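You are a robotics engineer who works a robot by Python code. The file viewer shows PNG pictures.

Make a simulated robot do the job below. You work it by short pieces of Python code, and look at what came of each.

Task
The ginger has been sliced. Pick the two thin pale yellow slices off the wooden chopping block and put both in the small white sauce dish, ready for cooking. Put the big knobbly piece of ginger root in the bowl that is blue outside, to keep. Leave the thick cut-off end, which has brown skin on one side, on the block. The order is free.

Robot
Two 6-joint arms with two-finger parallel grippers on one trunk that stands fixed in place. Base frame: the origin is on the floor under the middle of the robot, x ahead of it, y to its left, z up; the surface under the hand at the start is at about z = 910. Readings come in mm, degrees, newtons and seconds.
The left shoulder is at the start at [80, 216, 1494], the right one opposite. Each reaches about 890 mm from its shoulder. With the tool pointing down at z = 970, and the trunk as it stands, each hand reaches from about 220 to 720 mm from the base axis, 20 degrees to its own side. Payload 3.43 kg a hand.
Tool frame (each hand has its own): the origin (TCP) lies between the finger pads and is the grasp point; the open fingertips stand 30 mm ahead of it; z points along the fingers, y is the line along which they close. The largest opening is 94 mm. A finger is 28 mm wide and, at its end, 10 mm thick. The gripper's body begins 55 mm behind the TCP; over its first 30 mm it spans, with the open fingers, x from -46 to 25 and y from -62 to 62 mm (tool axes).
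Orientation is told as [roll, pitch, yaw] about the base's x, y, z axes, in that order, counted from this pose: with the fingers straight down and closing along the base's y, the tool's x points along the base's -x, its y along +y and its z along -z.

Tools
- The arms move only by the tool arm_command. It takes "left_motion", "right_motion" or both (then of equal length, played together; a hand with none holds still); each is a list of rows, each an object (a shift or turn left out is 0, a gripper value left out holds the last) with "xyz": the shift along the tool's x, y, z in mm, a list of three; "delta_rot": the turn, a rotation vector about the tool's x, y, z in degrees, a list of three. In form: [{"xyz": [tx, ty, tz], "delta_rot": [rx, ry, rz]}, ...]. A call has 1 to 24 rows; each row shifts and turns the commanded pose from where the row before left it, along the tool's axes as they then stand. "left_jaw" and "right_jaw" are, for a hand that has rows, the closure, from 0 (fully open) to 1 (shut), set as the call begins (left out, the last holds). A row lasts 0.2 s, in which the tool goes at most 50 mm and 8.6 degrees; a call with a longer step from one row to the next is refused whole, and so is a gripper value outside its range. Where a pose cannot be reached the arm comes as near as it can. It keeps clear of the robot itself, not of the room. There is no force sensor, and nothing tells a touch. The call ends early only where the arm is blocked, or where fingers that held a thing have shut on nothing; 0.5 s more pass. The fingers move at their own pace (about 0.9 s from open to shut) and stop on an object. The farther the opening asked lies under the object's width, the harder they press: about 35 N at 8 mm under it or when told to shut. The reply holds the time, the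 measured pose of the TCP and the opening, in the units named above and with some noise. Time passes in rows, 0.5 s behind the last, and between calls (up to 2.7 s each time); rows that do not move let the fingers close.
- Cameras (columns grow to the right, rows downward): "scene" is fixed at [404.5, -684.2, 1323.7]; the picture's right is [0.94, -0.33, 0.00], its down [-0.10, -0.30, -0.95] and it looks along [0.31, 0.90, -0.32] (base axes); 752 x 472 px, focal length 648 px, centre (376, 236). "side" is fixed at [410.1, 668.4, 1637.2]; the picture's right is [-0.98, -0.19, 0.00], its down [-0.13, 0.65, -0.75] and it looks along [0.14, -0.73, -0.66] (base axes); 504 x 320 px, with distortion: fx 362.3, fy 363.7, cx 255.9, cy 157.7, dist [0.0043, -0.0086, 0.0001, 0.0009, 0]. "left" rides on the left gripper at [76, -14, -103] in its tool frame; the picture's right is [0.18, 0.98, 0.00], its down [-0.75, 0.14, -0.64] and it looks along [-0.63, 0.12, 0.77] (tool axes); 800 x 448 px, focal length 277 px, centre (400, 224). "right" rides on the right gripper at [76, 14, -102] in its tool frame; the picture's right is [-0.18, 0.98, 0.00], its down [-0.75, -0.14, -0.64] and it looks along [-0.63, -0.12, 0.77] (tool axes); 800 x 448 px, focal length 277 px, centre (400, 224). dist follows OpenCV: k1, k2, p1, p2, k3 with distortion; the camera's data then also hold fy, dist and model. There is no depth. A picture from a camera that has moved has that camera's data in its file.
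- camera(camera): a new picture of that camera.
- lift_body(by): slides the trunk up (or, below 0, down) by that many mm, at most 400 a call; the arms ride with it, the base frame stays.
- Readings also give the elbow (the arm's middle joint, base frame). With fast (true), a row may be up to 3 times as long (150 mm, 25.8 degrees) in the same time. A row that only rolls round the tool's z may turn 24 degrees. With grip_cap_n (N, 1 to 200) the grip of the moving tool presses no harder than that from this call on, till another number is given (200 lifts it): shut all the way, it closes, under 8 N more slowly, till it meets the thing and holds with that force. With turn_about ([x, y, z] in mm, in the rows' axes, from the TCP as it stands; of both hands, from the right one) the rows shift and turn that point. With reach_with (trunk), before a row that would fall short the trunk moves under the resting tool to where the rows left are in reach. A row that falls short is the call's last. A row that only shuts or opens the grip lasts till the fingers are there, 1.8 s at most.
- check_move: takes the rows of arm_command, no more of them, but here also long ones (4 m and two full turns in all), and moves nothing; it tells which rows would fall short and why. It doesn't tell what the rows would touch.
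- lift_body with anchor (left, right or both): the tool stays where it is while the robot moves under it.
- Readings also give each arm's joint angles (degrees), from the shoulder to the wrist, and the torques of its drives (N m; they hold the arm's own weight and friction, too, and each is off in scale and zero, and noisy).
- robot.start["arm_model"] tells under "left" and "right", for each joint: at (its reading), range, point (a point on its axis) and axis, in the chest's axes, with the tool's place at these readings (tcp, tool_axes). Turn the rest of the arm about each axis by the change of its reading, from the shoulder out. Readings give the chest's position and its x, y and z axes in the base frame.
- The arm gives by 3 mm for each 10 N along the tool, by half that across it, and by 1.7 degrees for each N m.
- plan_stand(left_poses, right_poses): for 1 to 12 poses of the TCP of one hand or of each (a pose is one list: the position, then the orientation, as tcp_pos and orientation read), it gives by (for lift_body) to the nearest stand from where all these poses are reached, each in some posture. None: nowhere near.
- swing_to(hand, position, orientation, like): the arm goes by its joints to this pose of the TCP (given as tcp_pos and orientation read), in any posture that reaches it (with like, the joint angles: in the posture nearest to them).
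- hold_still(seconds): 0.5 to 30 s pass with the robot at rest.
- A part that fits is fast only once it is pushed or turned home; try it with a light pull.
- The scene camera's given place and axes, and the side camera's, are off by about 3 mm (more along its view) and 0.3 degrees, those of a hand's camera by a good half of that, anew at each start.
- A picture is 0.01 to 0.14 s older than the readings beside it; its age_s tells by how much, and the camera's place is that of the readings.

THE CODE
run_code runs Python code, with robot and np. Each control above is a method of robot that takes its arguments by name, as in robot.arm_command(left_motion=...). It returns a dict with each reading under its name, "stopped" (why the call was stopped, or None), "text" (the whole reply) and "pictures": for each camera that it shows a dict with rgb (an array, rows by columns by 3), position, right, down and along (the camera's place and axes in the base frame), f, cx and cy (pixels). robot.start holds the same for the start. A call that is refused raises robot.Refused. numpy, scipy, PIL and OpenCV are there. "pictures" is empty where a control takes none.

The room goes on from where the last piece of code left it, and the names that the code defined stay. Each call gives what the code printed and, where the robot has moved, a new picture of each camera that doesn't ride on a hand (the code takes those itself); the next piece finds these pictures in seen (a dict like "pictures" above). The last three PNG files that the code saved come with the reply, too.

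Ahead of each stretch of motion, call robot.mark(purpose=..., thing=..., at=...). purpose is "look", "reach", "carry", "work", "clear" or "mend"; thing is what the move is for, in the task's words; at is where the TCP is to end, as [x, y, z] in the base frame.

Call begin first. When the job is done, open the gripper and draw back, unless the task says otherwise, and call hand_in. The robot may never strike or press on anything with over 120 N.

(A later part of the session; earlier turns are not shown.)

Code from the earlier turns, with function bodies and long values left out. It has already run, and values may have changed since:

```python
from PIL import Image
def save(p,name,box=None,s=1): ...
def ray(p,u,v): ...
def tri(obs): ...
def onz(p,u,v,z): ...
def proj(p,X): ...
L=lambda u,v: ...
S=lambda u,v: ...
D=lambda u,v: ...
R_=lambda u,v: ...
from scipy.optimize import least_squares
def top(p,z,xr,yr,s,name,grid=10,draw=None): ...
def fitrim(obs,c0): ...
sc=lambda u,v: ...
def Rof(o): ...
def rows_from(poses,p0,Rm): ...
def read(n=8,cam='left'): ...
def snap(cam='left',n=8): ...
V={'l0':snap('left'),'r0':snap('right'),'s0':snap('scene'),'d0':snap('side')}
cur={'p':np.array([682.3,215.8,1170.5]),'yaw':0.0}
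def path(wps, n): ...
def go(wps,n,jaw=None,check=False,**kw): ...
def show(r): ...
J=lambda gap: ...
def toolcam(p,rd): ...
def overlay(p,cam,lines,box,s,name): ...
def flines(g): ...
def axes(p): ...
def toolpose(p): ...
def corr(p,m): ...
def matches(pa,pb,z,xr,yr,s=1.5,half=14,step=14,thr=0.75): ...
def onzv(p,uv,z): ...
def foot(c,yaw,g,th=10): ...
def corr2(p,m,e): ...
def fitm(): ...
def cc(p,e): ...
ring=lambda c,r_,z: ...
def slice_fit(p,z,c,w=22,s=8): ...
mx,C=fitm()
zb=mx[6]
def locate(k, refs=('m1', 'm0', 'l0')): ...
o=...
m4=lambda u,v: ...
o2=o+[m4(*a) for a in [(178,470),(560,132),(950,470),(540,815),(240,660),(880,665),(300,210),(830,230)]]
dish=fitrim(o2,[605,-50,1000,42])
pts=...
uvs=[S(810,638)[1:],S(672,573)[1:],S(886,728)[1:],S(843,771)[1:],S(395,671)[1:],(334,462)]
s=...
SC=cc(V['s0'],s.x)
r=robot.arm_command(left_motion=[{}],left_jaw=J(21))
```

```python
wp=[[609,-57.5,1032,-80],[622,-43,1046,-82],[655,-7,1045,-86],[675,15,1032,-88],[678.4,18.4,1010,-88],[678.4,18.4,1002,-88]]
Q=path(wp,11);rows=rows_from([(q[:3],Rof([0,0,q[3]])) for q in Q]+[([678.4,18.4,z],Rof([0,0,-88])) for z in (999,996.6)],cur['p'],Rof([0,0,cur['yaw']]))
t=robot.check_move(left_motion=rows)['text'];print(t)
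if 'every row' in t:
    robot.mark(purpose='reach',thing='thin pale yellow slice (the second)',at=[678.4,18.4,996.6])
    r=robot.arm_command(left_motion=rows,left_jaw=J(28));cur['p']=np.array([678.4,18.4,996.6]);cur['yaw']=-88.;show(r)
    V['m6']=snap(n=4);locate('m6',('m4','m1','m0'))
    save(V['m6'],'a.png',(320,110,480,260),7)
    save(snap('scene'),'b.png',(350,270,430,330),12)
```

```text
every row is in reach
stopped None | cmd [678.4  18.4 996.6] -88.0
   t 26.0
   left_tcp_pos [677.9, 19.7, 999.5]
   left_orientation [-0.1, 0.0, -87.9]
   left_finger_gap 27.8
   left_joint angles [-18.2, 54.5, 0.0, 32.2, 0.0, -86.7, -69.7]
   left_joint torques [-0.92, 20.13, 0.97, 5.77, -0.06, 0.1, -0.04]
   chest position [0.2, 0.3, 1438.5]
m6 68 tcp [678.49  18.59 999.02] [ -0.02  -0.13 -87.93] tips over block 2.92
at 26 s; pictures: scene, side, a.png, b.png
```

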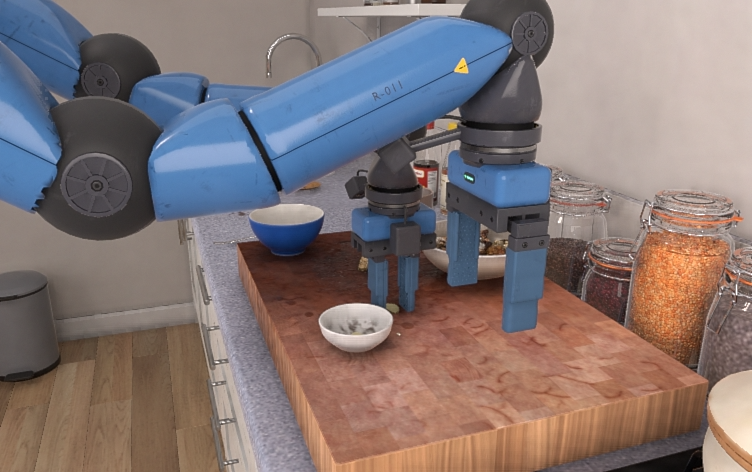

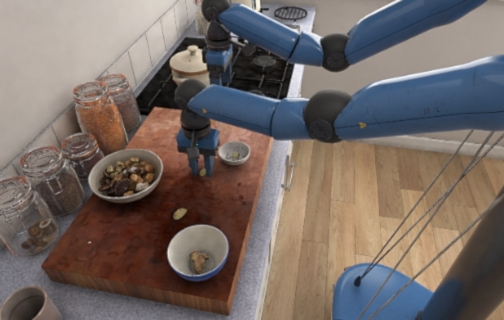

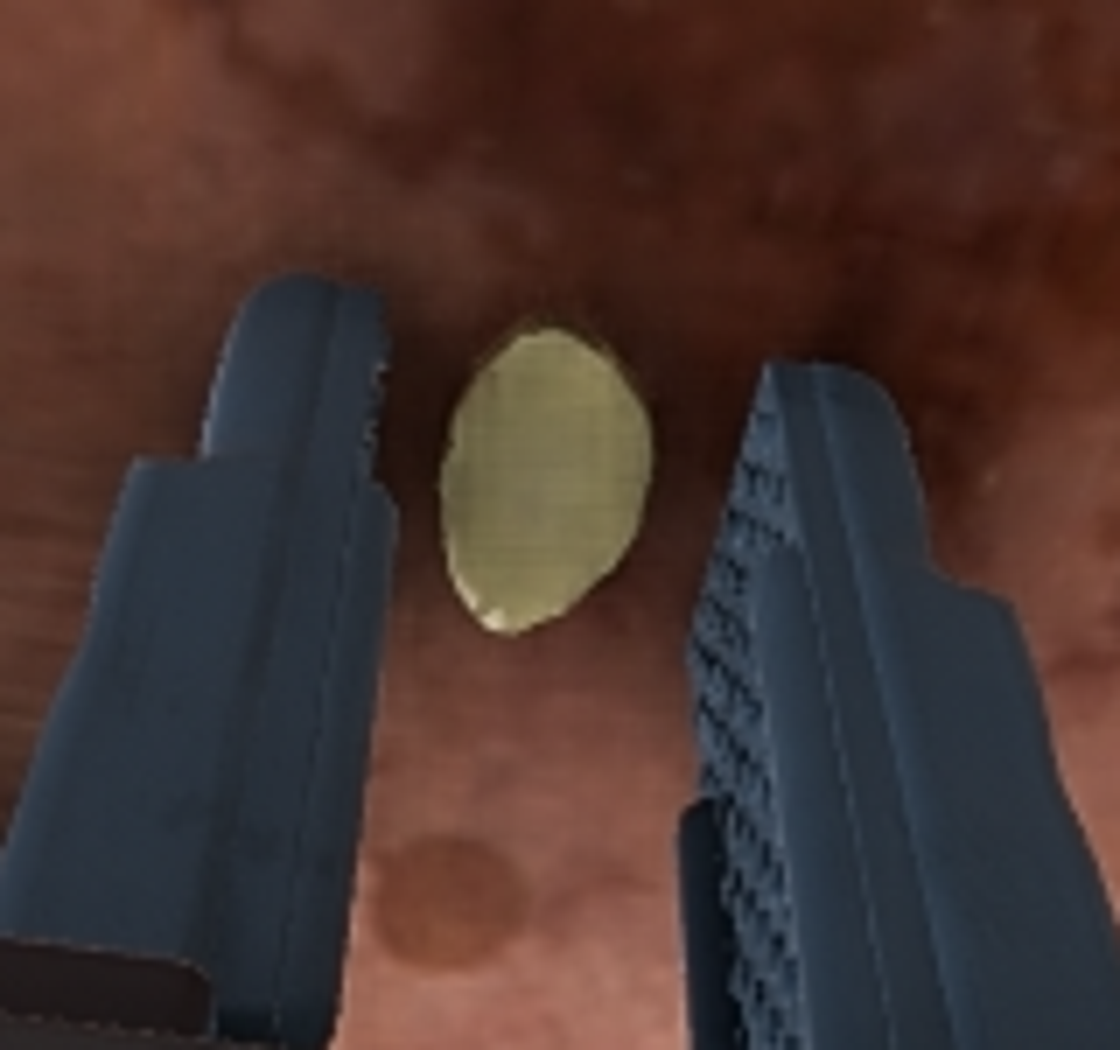

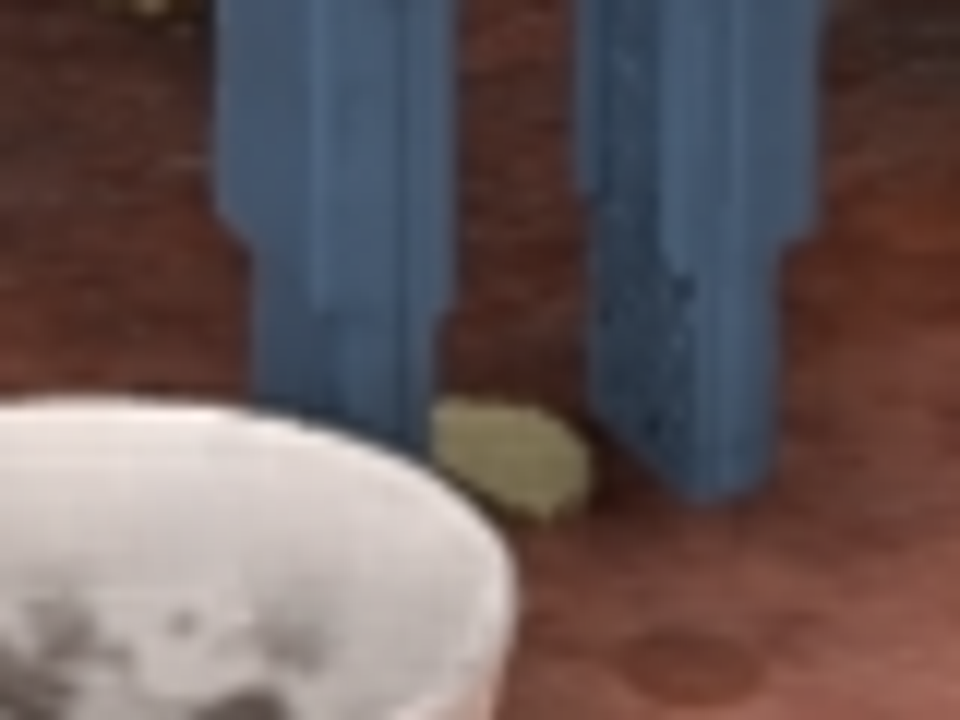

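```python
r=robot.arm_command(left_motion=[{}],left_jaw=1.0,grip_cap_n=8);show(r)
V['m7']=snap(n=4)
save(V['m7'],'a.png',(320,110,480,260),7)
print('first slice in dish',onz(C['m5'],290+538/5,60+573/5,zb+9.5))
```

```text
stopped None | cmd [678.4  18.4 996.6] -88.0
   t 27.6
   left_tcp_pos [677.5, 19.5, 999.5]
   left_orientation [0.0, 0.0, -87.9]
   left_finger_gap 14.8
   left_joint angles [-18.2, 54.1, 0.0, 33.1, 0.0, -87.1, -69.7]
   left_joint torques [-0.44, 19.87, 0.3, 6.41, -0.12, 0.37, 0.04]
   chest position [-0.0, -0.5, 1439.3]
first slice in dish [607.91269725 -57.26272657 975.59920048]
at 28 s; pictures: scene, side, a.png
```

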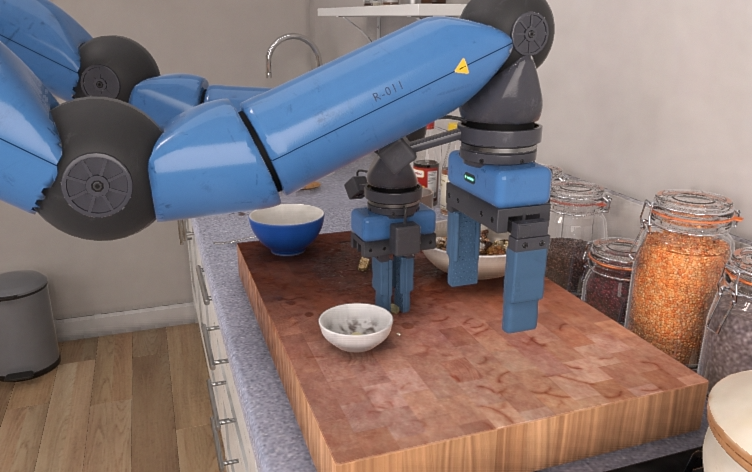

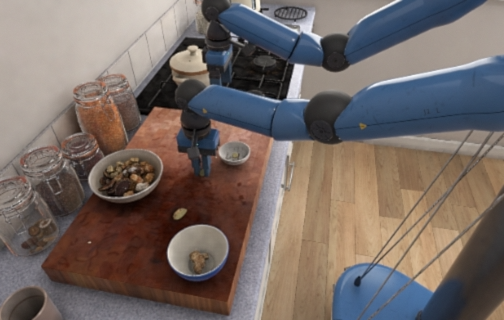

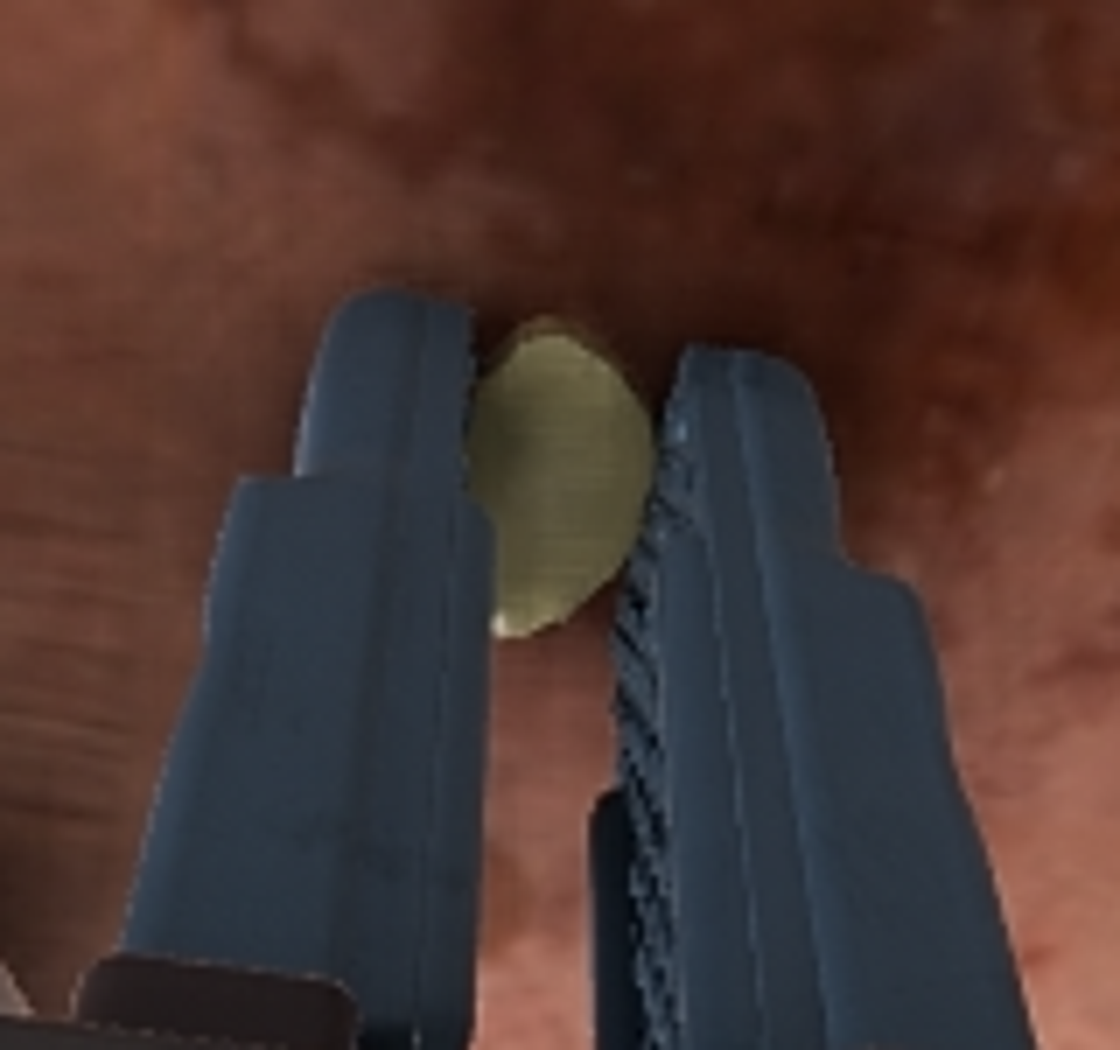

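```python
robot.mark(purpose='carry',thing='thin pale yellow slice (the second), to the small white sauce dish',at=[607.4,-43,1012.5])
r=go([[678,18,1016,-88],[666,8,1041,-88],[636,-18,1048,-88],[611,-40,1041,-88],[607.4,-43,1026,-88],[607.4,-43,1012.5,-88]],12)
V['m8']=snap(n=4);locate('m8',('m4','m1','m0'))
save(V['m8'],'b.png',(290,60,510,260),5)
```

```text
stopped None | cmd [ 607.4  -43.  1012.5] -88.0
   t 30.5
   left_tcp_pos [608.0, -43.4, 1011.3]
   left_orientation [0.0, 0.0, -87.9]
   left_finger_gap 14.7
   left_joint angles [-26.1, 41.6, 0.0, 59.4, 0.0, -101.0, -61.8]
   left_joint torques [-0.59, 19.79, 0.42, 6.87, 0.02, 0.08, -0.08]
   chest position [-0.9, -0.6, 1439.0]
m8 103 tcp [ 607.   -43.1 1012.4] [  0.04  -0.08 -87.91] tips over block 16.3
at 30 s; pictures: scene, side, b.png
```

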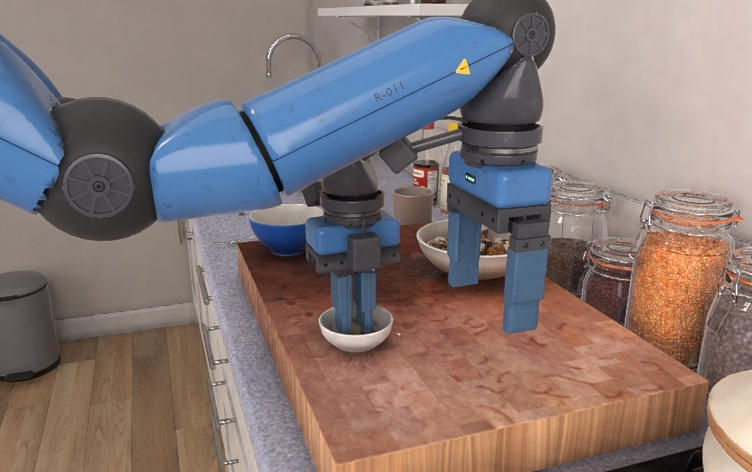

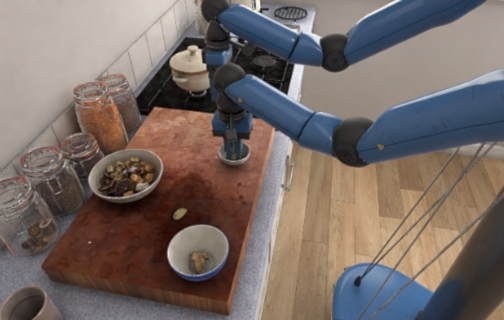

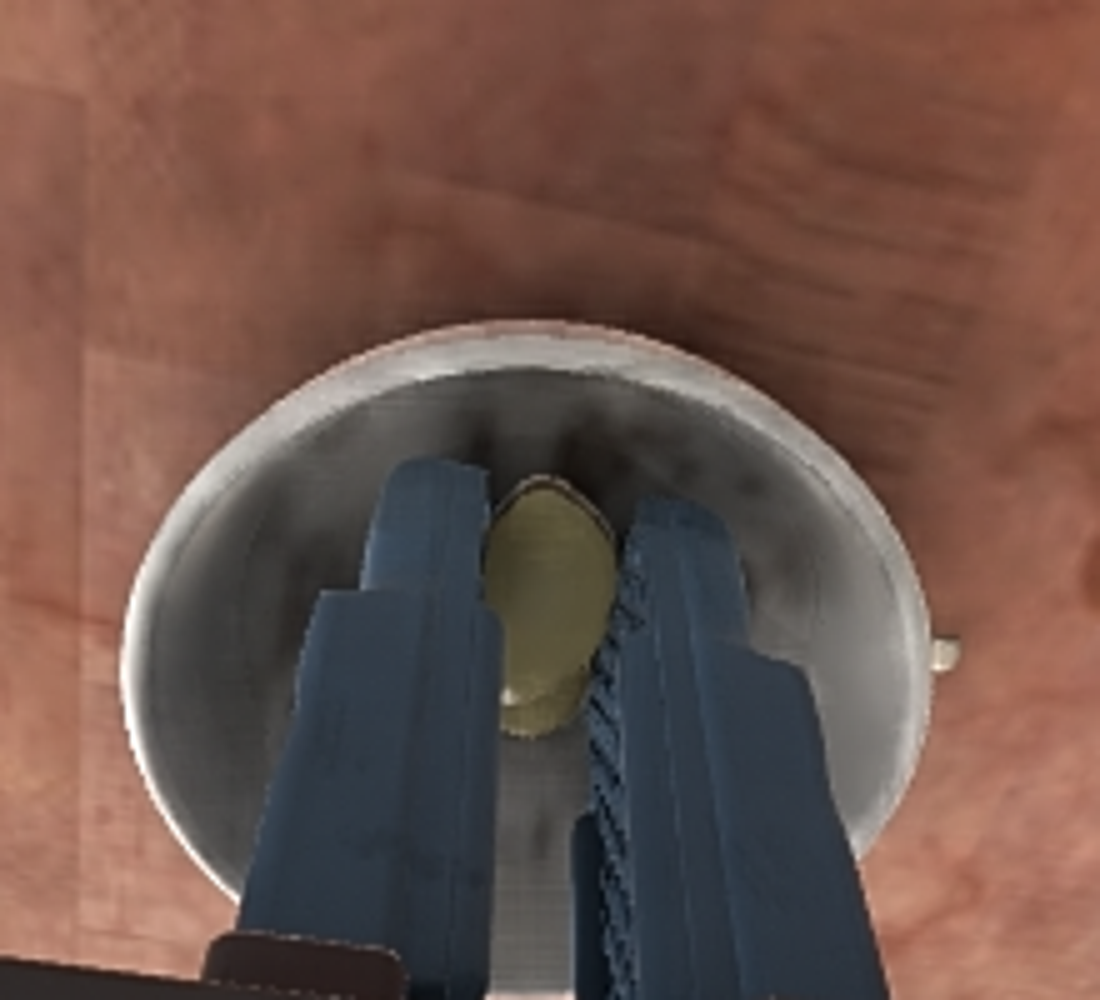

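```python
robot.mark(purpose='clear',thing='thin pale yellow slice (the second)',at=[635,-10,1105])
r=robot.arm_command(left_motion=[{}],left_jaw=J(21.5));show(r)
V['m9']=snap(n=3);save(V['m9'],'a.png',(290,60,510,260),4)
r=go([[607.4,-43,1040,-88]],3)
V['m10']=snap(n=3);save(V['m10'],'b.png',(290,60,510,260),4)
go([[612,-38,1068,-88],[635,-10,1105,-88]],6,check=True)
```

```text
stopped None | cmd [ 607.4  -43.  1012.5] -88.0
   t 31.0
   left_tcp_pos [608.4, -43.5, 1011.0]
   left_orientation [-0.1, 0.0, -87.9]
   left_finger_gap 21.9
   left_joint angles [-26.1, 41.7, 0.0, 59.2, 0.0, -100.9, -61.8]
   left_joint torques [-0.65, 19.95, 1.23, 7.5, -0.09, -0.12, -0.03]
   chest position [-0.6, -0.6, 1439.0]
stopped None | cmd [ 607.4  -43.  1040. ] -88.0
   t 32.0
   left_tcp_pos [608.2, -42.1, 1040.3]
   left_orientation [0.0, 0.0, -87.9]
   left_finger_gap 21.9
   left_joint angles [-26.1, 42.2, 0.0, 63.4, 0.0, -105.5, -61.8]
   left_joint torques [-0.7, 20.48, 0.43, 7.21, -0.07, -0.02, 0.03]
   chest position [-0.7, -0.6, 1439.0]
[[ 608.   -42.4 1047.4  -88. ]
 [ 610.7  -39.5 1062.7  -88. ]
 [ 615.8  -33.6 1078.8  -88. ]
 [ 624.1  -23.5 1093.   -88. ]
 [ 631.8  -14.  1102.   -88. ]
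 [ 635.   -10.  1105.   -88. ]]
every row is in reach
at 32 s; pictures: scene, side, a.png, b.png
```

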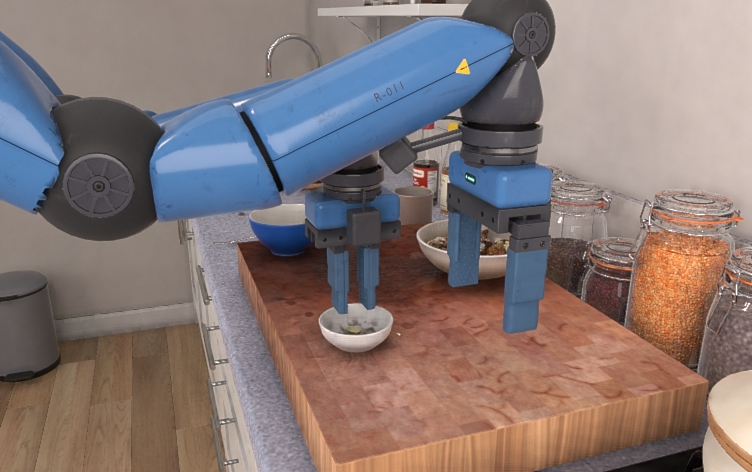

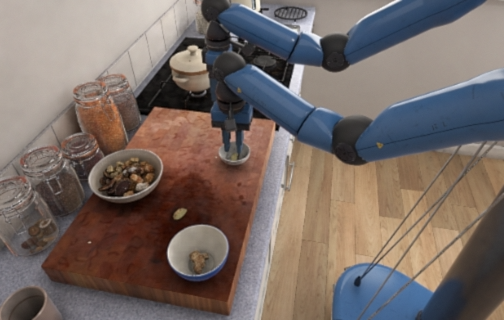

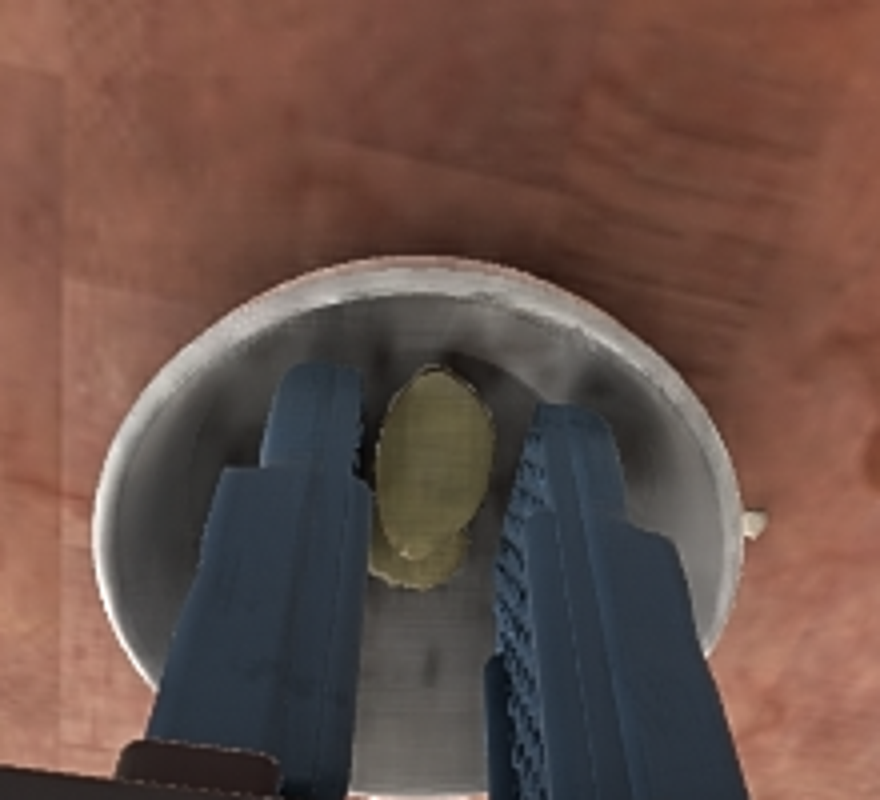

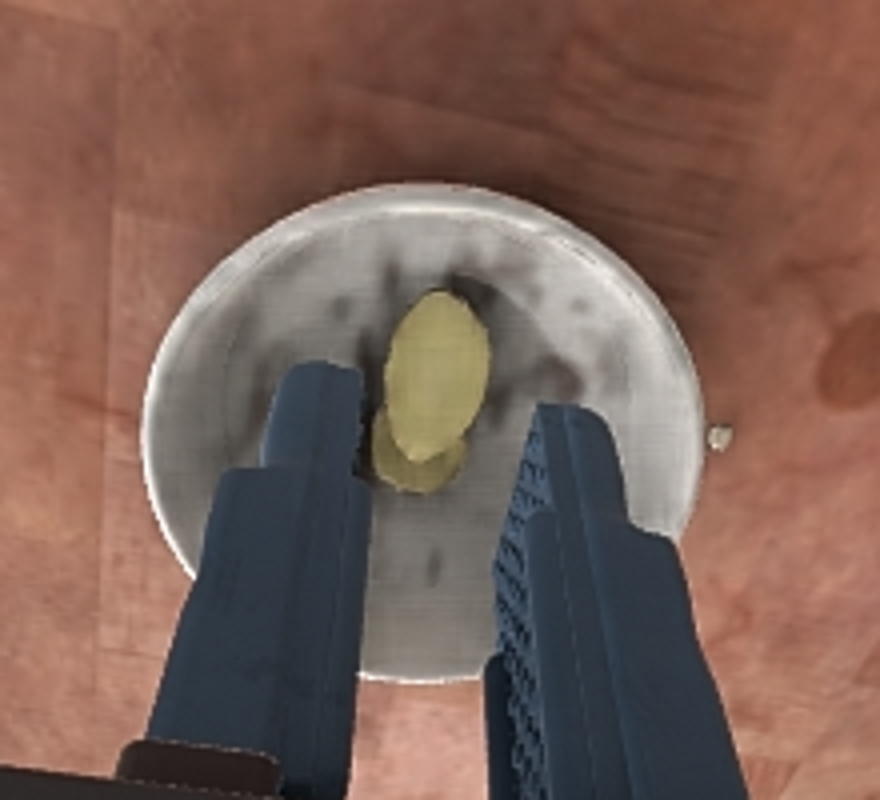

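```python
r=go([[612,-38,1068,-88],[635,-10,1105,-88]],6,jaw=0.0)
save(snap(n=3),'a.png',None,1.5)
def pair(a,b,box,s,name):
    I=[Image.fromarray(p['rgb']).crop(box) for p in (a,b)];I=[i.resize((i.width*s,i.height*s),Image.BICUBIC) for i in I]
    Image.fromarray(np.hstack([np.array(i) for i in I])).save(name)
pair(V['d0'],snap('side',4),(150,130,270,300),5,'b.png')
pair(V['s0'],snap('scene',4),(230,180,450,370),3,'c.png')
```

```text
stopped None | cmd [ 635.  -10. 1105.] -88.0
   t 33.6
   left_tcp_pos [636.1, -9.3, 1105.0]
   left_orientation [-0.1, 0.0, -87.9]
   left_finger_gap 93.6
   left_joint angles [-22.1, 47.4, 0.0, 65.3, 0.0, -112.7, -65.8]
   left_joint torques [-0.1, 20.85, 0.9, 6.52, -0.16, 0.13, -0.02]
   chest position [-0.5, -0.5, 1439.0]
at 34 s; pictures: scene, side, a.png, b.png, c.png
```

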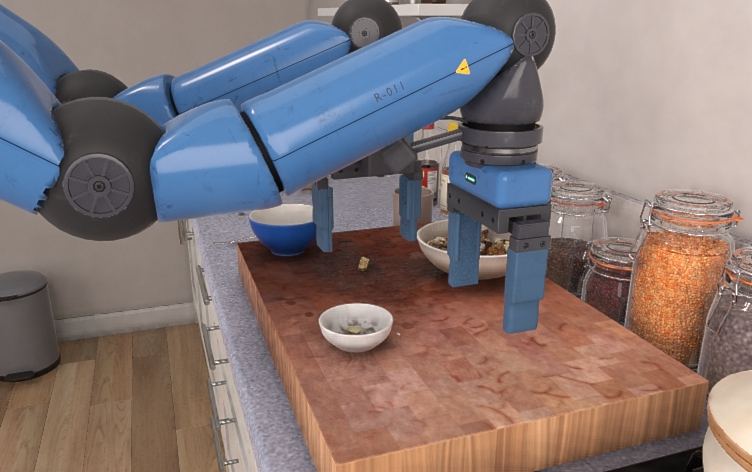

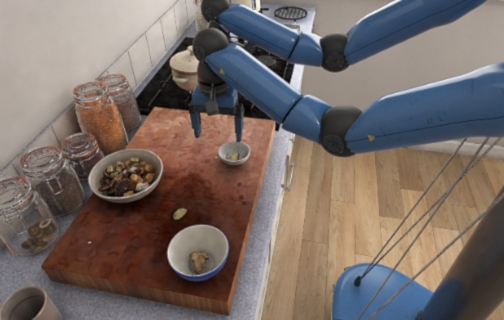

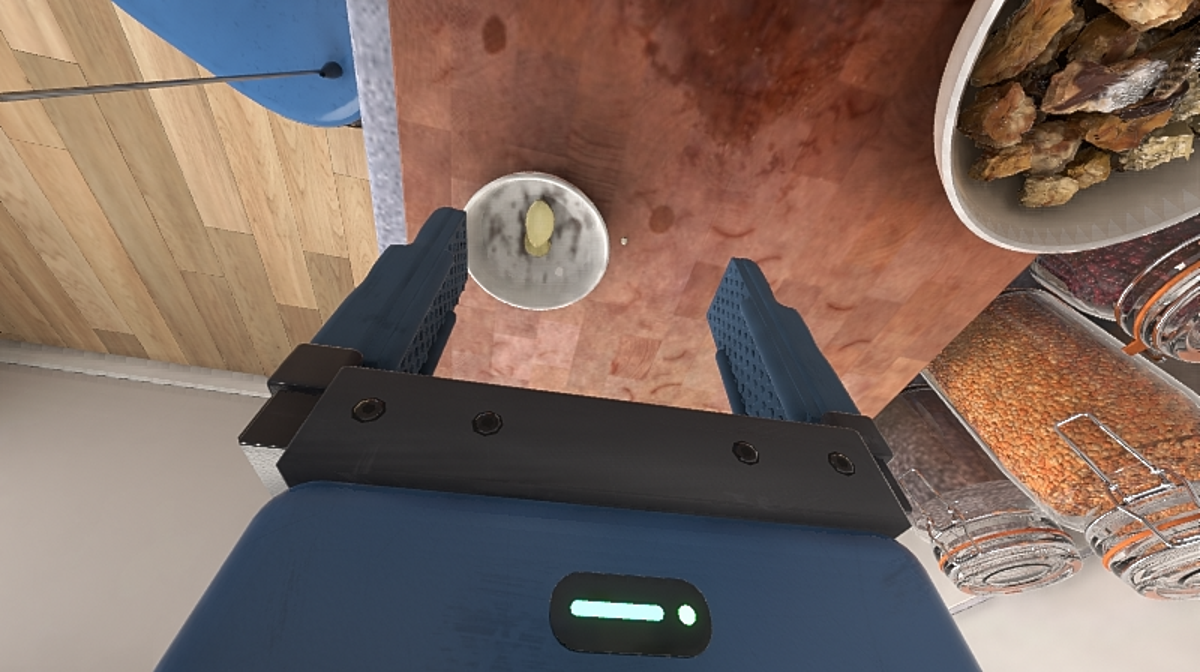

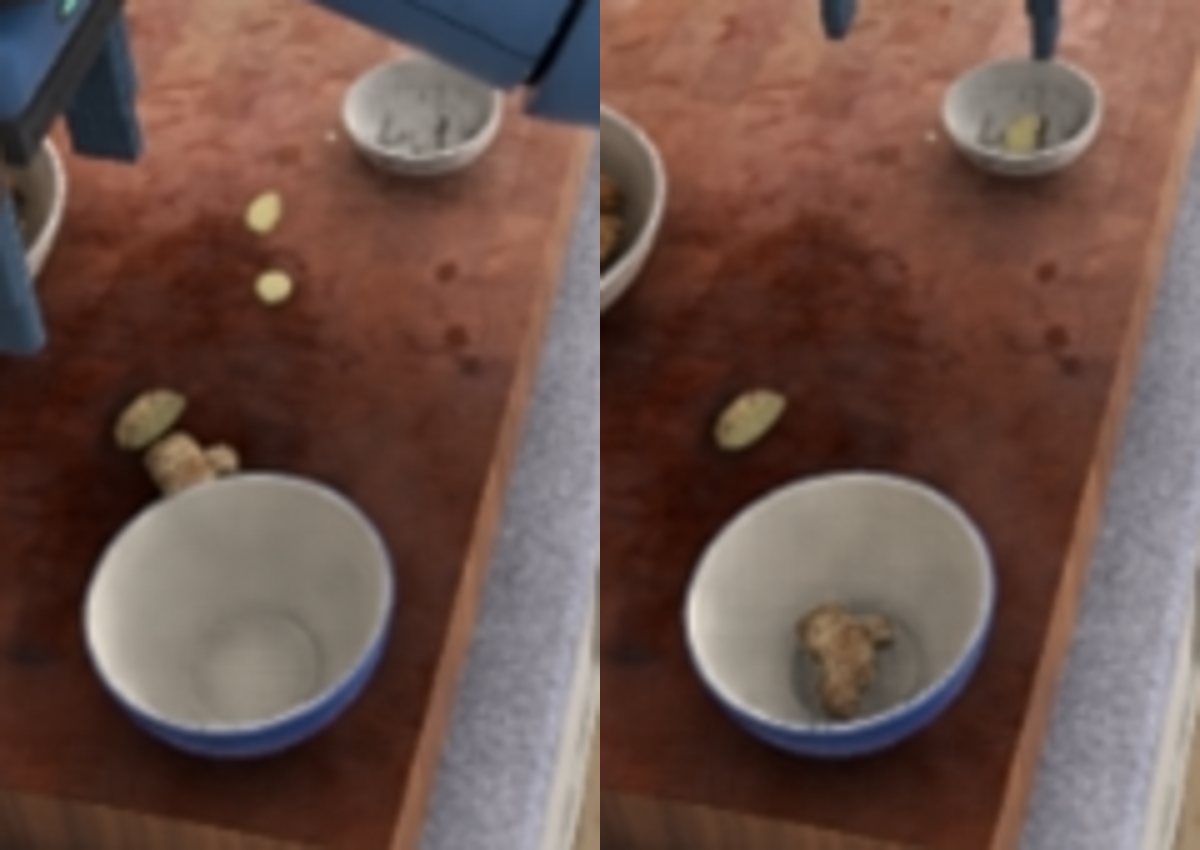

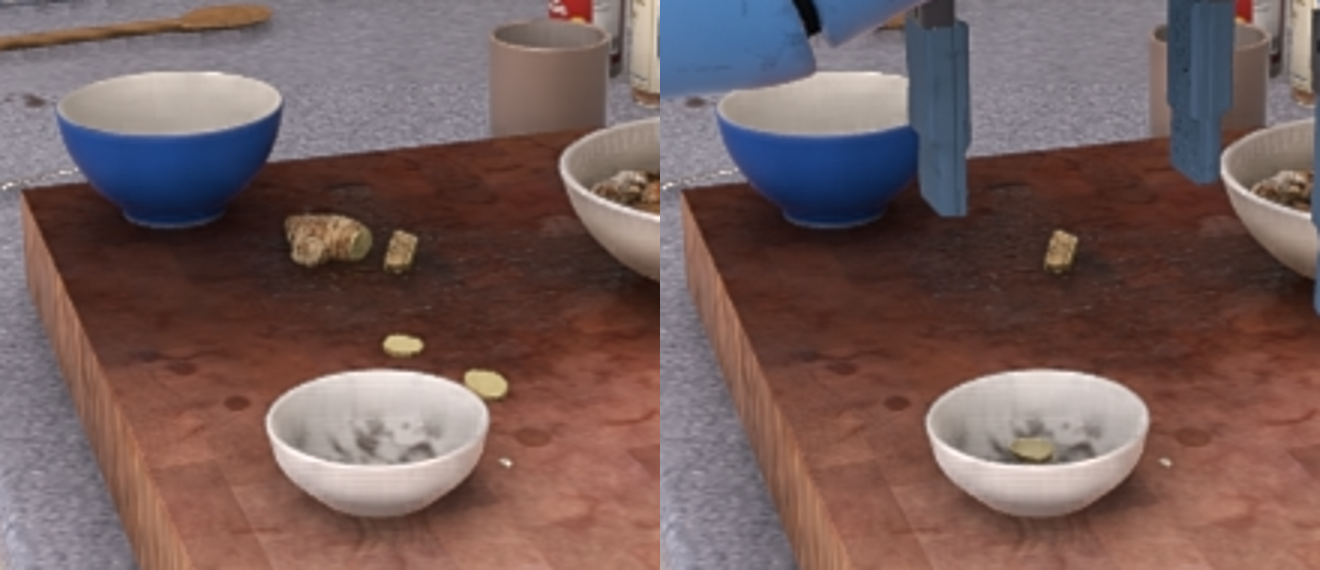

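Request:
hand_in()

```text
Handed in.
```

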